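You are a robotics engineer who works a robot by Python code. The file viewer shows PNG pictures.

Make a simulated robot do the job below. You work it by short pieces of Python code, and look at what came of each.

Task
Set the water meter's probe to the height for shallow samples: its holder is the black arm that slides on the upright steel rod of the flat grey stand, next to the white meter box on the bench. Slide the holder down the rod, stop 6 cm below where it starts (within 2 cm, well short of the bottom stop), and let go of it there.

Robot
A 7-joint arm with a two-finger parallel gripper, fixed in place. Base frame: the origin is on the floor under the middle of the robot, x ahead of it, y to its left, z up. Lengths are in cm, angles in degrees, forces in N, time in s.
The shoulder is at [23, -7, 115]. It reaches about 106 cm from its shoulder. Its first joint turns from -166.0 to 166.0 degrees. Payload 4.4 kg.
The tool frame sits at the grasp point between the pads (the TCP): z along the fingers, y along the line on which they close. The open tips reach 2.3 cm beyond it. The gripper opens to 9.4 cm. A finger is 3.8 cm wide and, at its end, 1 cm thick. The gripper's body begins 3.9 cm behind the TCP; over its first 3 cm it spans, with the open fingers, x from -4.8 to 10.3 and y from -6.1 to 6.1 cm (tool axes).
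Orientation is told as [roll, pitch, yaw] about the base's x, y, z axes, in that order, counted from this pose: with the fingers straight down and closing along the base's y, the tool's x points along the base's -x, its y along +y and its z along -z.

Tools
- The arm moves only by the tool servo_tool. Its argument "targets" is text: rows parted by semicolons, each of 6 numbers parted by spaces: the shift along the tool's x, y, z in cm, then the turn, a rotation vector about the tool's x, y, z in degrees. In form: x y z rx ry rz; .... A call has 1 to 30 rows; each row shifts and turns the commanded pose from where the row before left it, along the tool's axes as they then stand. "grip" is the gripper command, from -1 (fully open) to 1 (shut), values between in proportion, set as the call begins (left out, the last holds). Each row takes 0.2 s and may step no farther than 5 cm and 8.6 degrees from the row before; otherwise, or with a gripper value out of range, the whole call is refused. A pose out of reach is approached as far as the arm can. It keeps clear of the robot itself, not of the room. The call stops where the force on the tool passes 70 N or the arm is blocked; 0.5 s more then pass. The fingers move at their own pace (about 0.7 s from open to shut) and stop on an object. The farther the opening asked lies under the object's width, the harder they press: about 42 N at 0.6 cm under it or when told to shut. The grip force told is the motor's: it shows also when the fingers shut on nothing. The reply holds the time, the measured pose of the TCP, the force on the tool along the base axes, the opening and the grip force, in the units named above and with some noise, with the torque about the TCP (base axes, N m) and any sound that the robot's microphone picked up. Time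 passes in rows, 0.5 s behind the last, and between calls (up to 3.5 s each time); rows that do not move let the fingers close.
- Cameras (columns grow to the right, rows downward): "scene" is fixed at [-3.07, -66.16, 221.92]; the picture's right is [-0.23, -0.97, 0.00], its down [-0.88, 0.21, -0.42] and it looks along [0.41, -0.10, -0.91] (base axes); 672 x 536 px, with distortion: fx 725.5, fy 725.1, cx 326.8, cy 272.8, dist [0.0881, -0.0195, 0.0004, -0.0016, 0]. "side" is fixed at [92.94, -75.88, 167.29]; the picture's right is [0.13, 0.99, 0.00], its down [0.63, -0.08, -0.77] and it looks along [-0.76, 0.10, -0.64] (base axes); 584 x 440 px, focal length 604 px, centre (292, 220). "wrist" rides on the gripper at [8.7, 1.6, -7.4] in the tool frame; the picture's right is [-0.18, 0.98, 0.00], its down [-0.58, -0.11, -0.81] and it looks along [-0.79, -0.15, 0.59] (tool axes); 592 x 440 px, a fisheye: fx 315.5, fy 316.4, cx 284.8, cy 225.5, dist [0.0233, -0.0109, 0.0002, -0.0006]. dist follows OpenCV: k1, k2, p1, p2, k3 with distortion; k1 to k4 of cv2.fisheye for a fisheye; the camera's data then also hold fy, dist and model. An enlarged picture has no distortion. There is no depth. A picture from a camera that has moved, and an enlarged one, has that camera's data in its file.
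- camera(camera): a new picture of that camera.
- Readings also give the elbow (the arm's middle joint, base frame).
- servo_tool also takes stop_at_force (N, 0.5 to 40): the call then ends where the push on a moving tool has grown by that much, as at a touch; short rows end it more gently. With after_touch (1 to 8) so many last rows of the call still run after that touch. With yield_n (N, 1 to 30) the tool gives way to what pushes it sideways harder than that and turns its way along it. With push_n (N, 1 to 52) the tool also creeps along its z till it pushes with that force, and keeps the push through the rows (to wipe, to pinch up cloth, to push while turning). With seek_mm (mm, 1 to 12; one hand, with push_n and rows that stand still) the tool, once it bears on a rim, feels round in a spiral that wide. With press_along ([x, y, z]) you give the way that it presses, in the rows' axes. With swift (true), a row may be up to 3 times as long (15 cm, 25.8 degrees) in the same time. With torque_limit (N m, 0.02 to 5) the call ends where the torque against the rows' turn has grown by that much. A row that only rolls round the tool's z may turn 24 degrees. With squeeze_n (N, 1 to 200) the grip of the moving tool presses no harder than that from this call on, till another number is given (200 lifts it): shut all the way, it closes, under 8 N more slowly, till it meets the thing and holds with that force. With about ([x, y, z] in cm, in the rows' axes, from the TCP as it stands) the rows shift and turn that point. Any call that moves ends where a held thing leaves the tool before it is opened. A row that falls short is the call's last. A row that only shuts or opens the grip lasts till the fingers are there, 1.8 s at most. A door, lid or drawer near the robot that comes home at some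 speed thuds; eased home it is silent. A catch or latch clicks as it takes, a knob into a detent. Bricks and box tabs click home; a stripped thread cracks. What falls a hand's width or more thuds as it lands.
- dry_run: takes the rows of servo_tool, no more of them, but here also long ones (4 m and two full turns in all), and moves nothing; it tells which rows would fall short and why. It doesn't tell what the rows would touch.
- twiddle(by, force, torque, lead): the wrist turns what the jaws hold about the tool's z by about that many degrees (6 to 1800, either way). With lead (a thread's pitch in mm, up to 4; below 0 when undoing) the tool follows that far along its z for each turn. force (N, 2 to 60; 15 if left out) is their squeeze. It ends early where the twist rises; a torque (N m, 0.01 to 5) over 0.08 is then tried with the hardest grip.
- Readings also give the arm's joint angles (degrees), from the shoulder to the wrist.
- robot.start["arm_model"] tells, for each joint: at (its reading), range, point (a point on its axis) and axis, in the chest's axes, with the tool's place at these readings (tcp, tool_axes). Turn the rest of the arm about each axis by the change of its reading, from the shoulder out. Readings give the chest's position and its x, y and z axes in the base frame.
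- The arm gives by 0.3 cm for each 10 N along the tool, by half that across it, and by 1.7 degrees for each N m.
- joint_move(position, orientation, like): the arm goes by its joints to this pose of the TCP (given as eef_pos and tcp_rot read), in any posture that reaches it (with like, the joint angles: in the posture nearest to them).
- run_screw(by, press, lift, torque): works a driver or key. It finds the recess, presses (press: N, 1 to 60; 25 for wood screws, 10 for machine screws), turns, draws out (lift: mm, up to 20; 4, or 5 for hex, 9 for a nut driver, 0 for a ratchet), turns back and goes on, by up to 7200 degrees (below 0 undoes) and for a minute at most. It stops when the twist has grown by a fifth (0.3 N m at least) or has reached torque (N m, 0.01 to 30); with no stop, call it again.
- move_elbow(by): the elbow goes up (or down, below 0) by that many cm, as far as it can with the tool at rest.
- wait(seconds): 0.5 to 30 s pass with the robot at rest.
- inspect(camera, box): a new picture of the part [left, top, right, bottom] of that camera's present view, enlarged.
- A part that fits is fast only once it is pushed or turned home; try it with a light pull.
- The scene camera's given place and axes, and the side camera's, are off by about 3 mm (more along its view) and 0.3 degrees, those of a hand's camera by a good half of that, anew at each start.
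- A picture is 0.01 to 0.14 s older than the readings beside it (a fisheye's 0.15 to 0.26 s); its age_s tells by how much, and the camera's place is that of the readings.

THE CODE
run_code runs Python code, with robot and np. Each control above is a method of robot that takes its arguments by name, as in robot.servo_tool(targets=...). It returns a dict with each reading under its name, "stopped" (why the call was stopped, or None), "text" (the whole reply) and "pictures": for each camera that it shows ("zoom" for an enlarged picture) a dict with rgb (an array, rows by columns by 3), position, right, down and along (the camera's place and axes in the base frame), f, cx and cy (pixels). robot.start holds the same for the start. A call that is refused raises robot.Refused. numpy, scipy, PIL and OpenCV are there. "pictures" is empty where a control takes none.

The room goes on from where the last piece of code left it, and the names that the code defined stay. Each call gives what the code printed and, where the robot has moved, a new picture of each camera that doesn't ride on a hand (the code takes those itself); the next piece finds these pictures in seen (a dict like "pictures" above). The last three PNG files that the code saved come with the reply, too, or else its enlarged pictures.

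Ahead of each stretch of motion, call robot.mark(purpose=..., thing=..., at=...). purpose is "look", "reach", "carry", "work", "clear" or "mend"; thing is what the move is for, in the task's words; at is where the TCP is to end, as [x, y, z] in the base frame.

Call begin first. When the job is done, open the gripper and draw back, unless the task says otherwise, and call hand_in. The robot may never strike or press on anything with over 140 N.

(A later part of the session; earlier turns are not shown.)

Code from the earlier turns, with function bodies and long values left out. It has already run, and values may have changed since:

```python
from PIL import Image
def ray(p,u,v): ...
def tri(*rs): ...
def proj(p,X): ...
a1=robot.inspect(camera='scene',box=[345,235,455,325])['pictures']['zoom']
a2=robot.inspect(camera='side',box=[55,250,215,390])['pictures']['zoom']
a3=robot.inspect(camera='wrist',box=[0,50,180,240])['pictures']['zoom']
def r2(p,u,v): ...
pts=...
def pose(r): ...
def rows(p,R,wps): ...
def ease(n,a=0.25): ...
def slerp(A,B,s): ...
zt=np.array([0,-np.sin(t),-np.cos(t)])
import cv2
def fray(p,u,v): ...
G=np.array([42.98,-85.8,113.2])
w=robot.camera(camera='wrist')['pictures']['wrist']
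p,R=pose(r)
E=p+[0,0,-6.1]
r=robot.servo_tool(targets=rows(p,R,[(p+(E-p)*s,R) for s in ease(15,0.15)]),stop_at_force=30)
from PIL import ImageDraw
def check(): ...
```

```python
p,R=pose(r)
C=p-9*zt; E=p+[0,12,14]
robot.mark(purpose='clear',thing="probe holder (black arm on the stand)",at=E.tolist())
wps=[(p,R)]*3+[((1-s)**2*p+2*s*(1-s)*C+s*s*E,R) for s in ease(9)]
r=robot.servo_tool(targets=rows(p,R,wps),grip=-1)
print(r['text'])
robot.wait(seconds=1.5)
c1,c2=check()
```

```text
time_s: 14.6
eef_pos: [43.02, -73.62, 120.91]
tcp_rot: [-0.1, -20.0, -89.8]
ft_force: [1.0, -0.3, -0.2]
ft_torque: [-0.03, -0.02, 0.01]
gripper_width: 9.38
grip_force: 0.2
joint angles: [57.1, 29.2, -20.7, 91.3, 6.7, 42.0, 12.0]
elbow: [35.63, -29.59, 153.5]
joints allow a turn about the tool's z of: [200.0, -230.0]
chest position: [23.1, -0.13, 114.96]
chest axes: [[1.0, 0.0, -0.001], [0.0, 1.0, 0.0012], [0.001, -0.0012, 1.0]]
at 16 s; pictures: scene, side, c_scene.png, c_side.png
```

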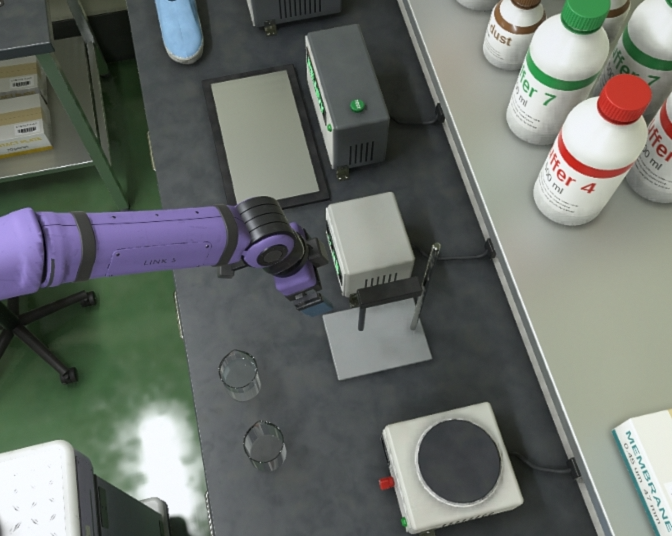

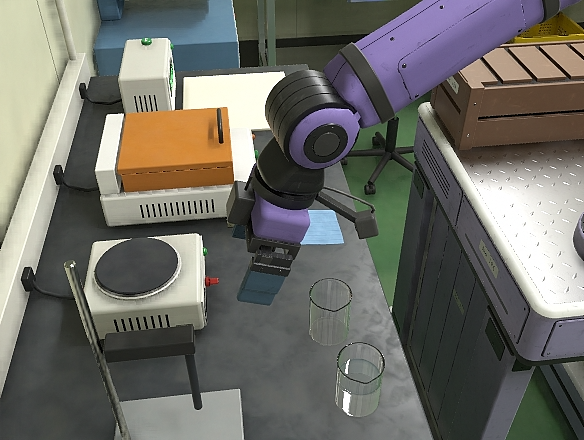

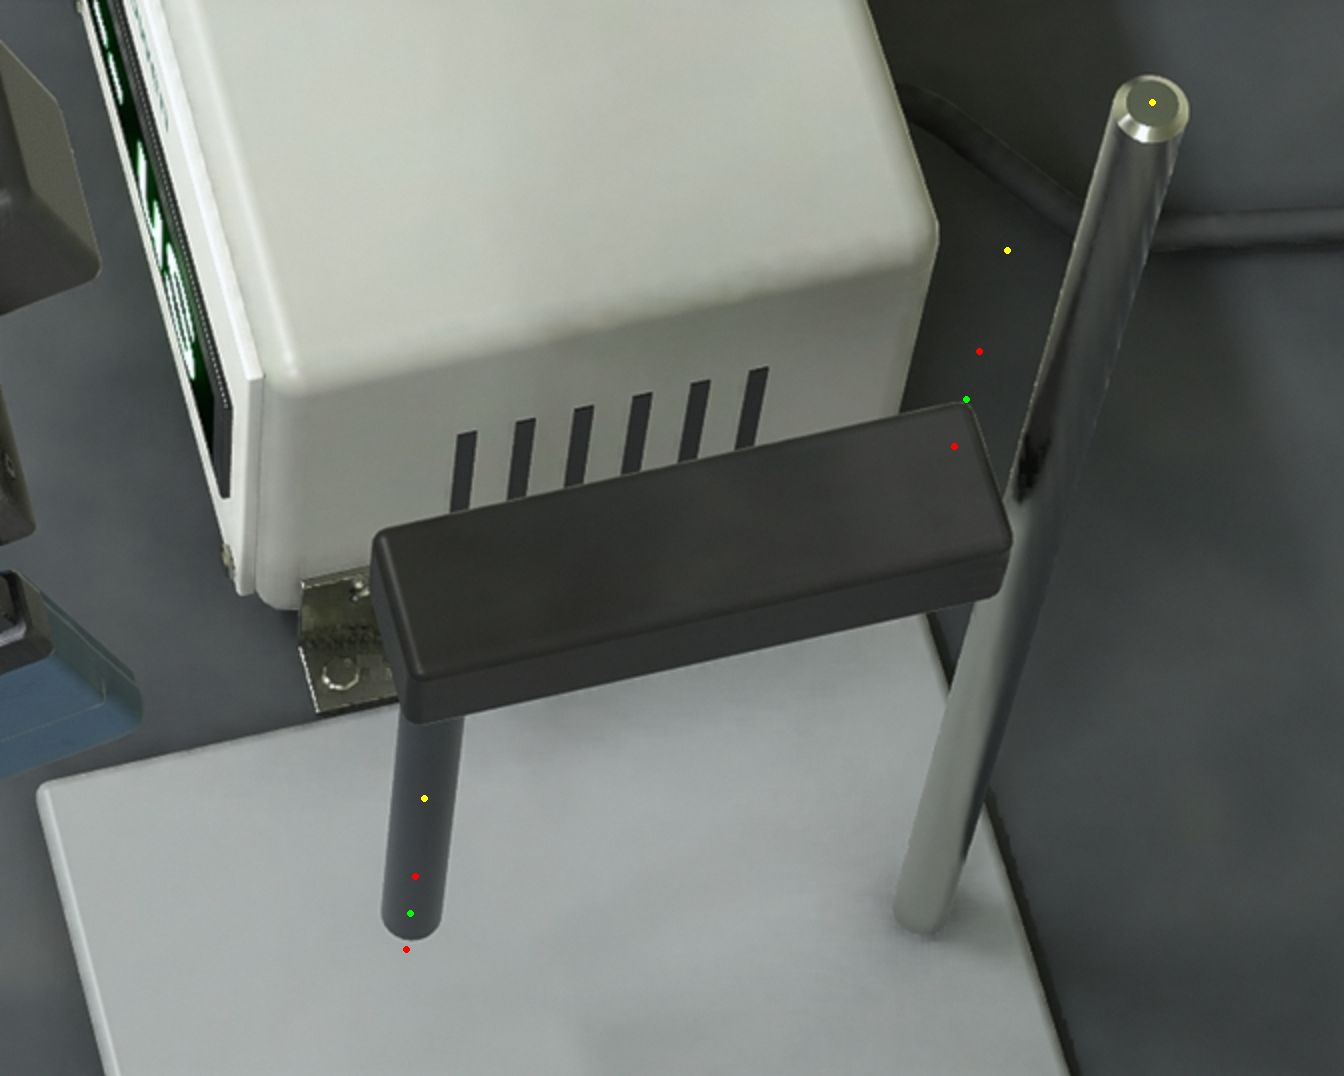

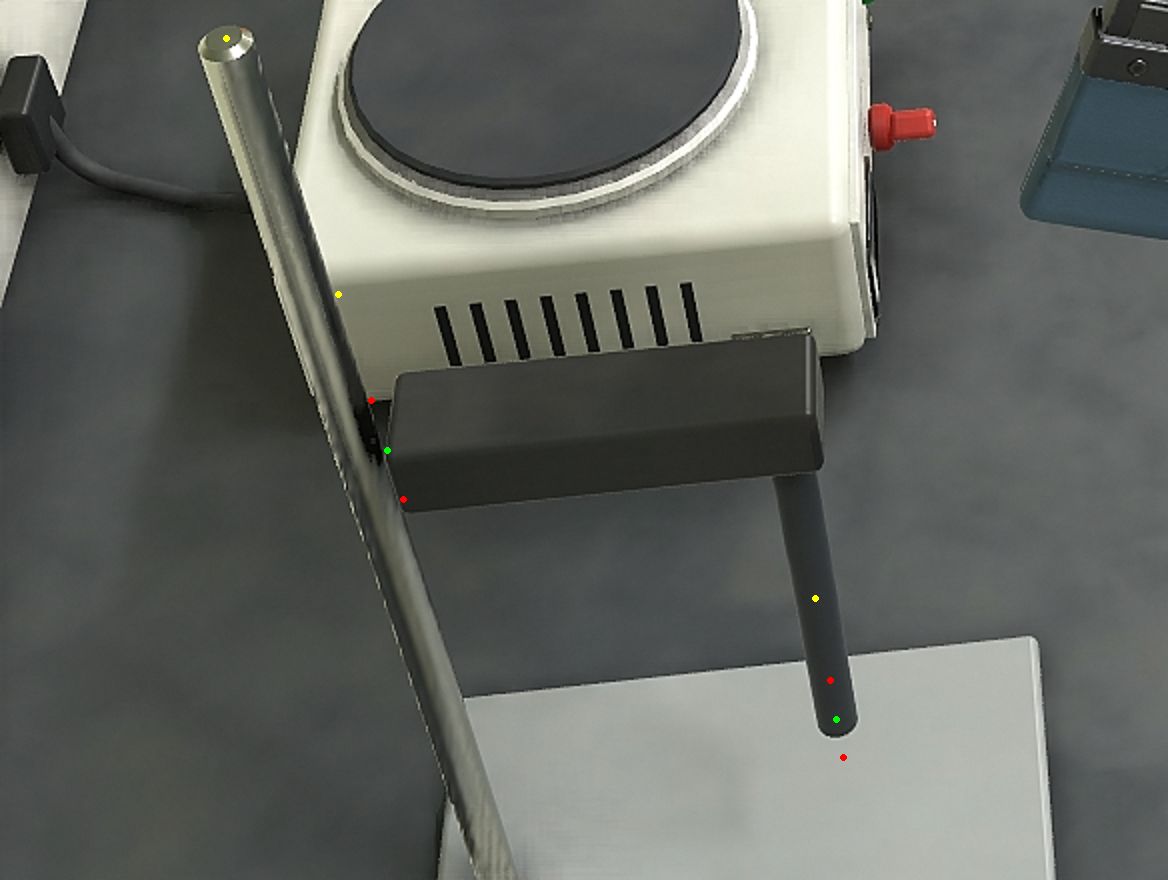

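Request:
hand_in()

```text
Handed in.
```

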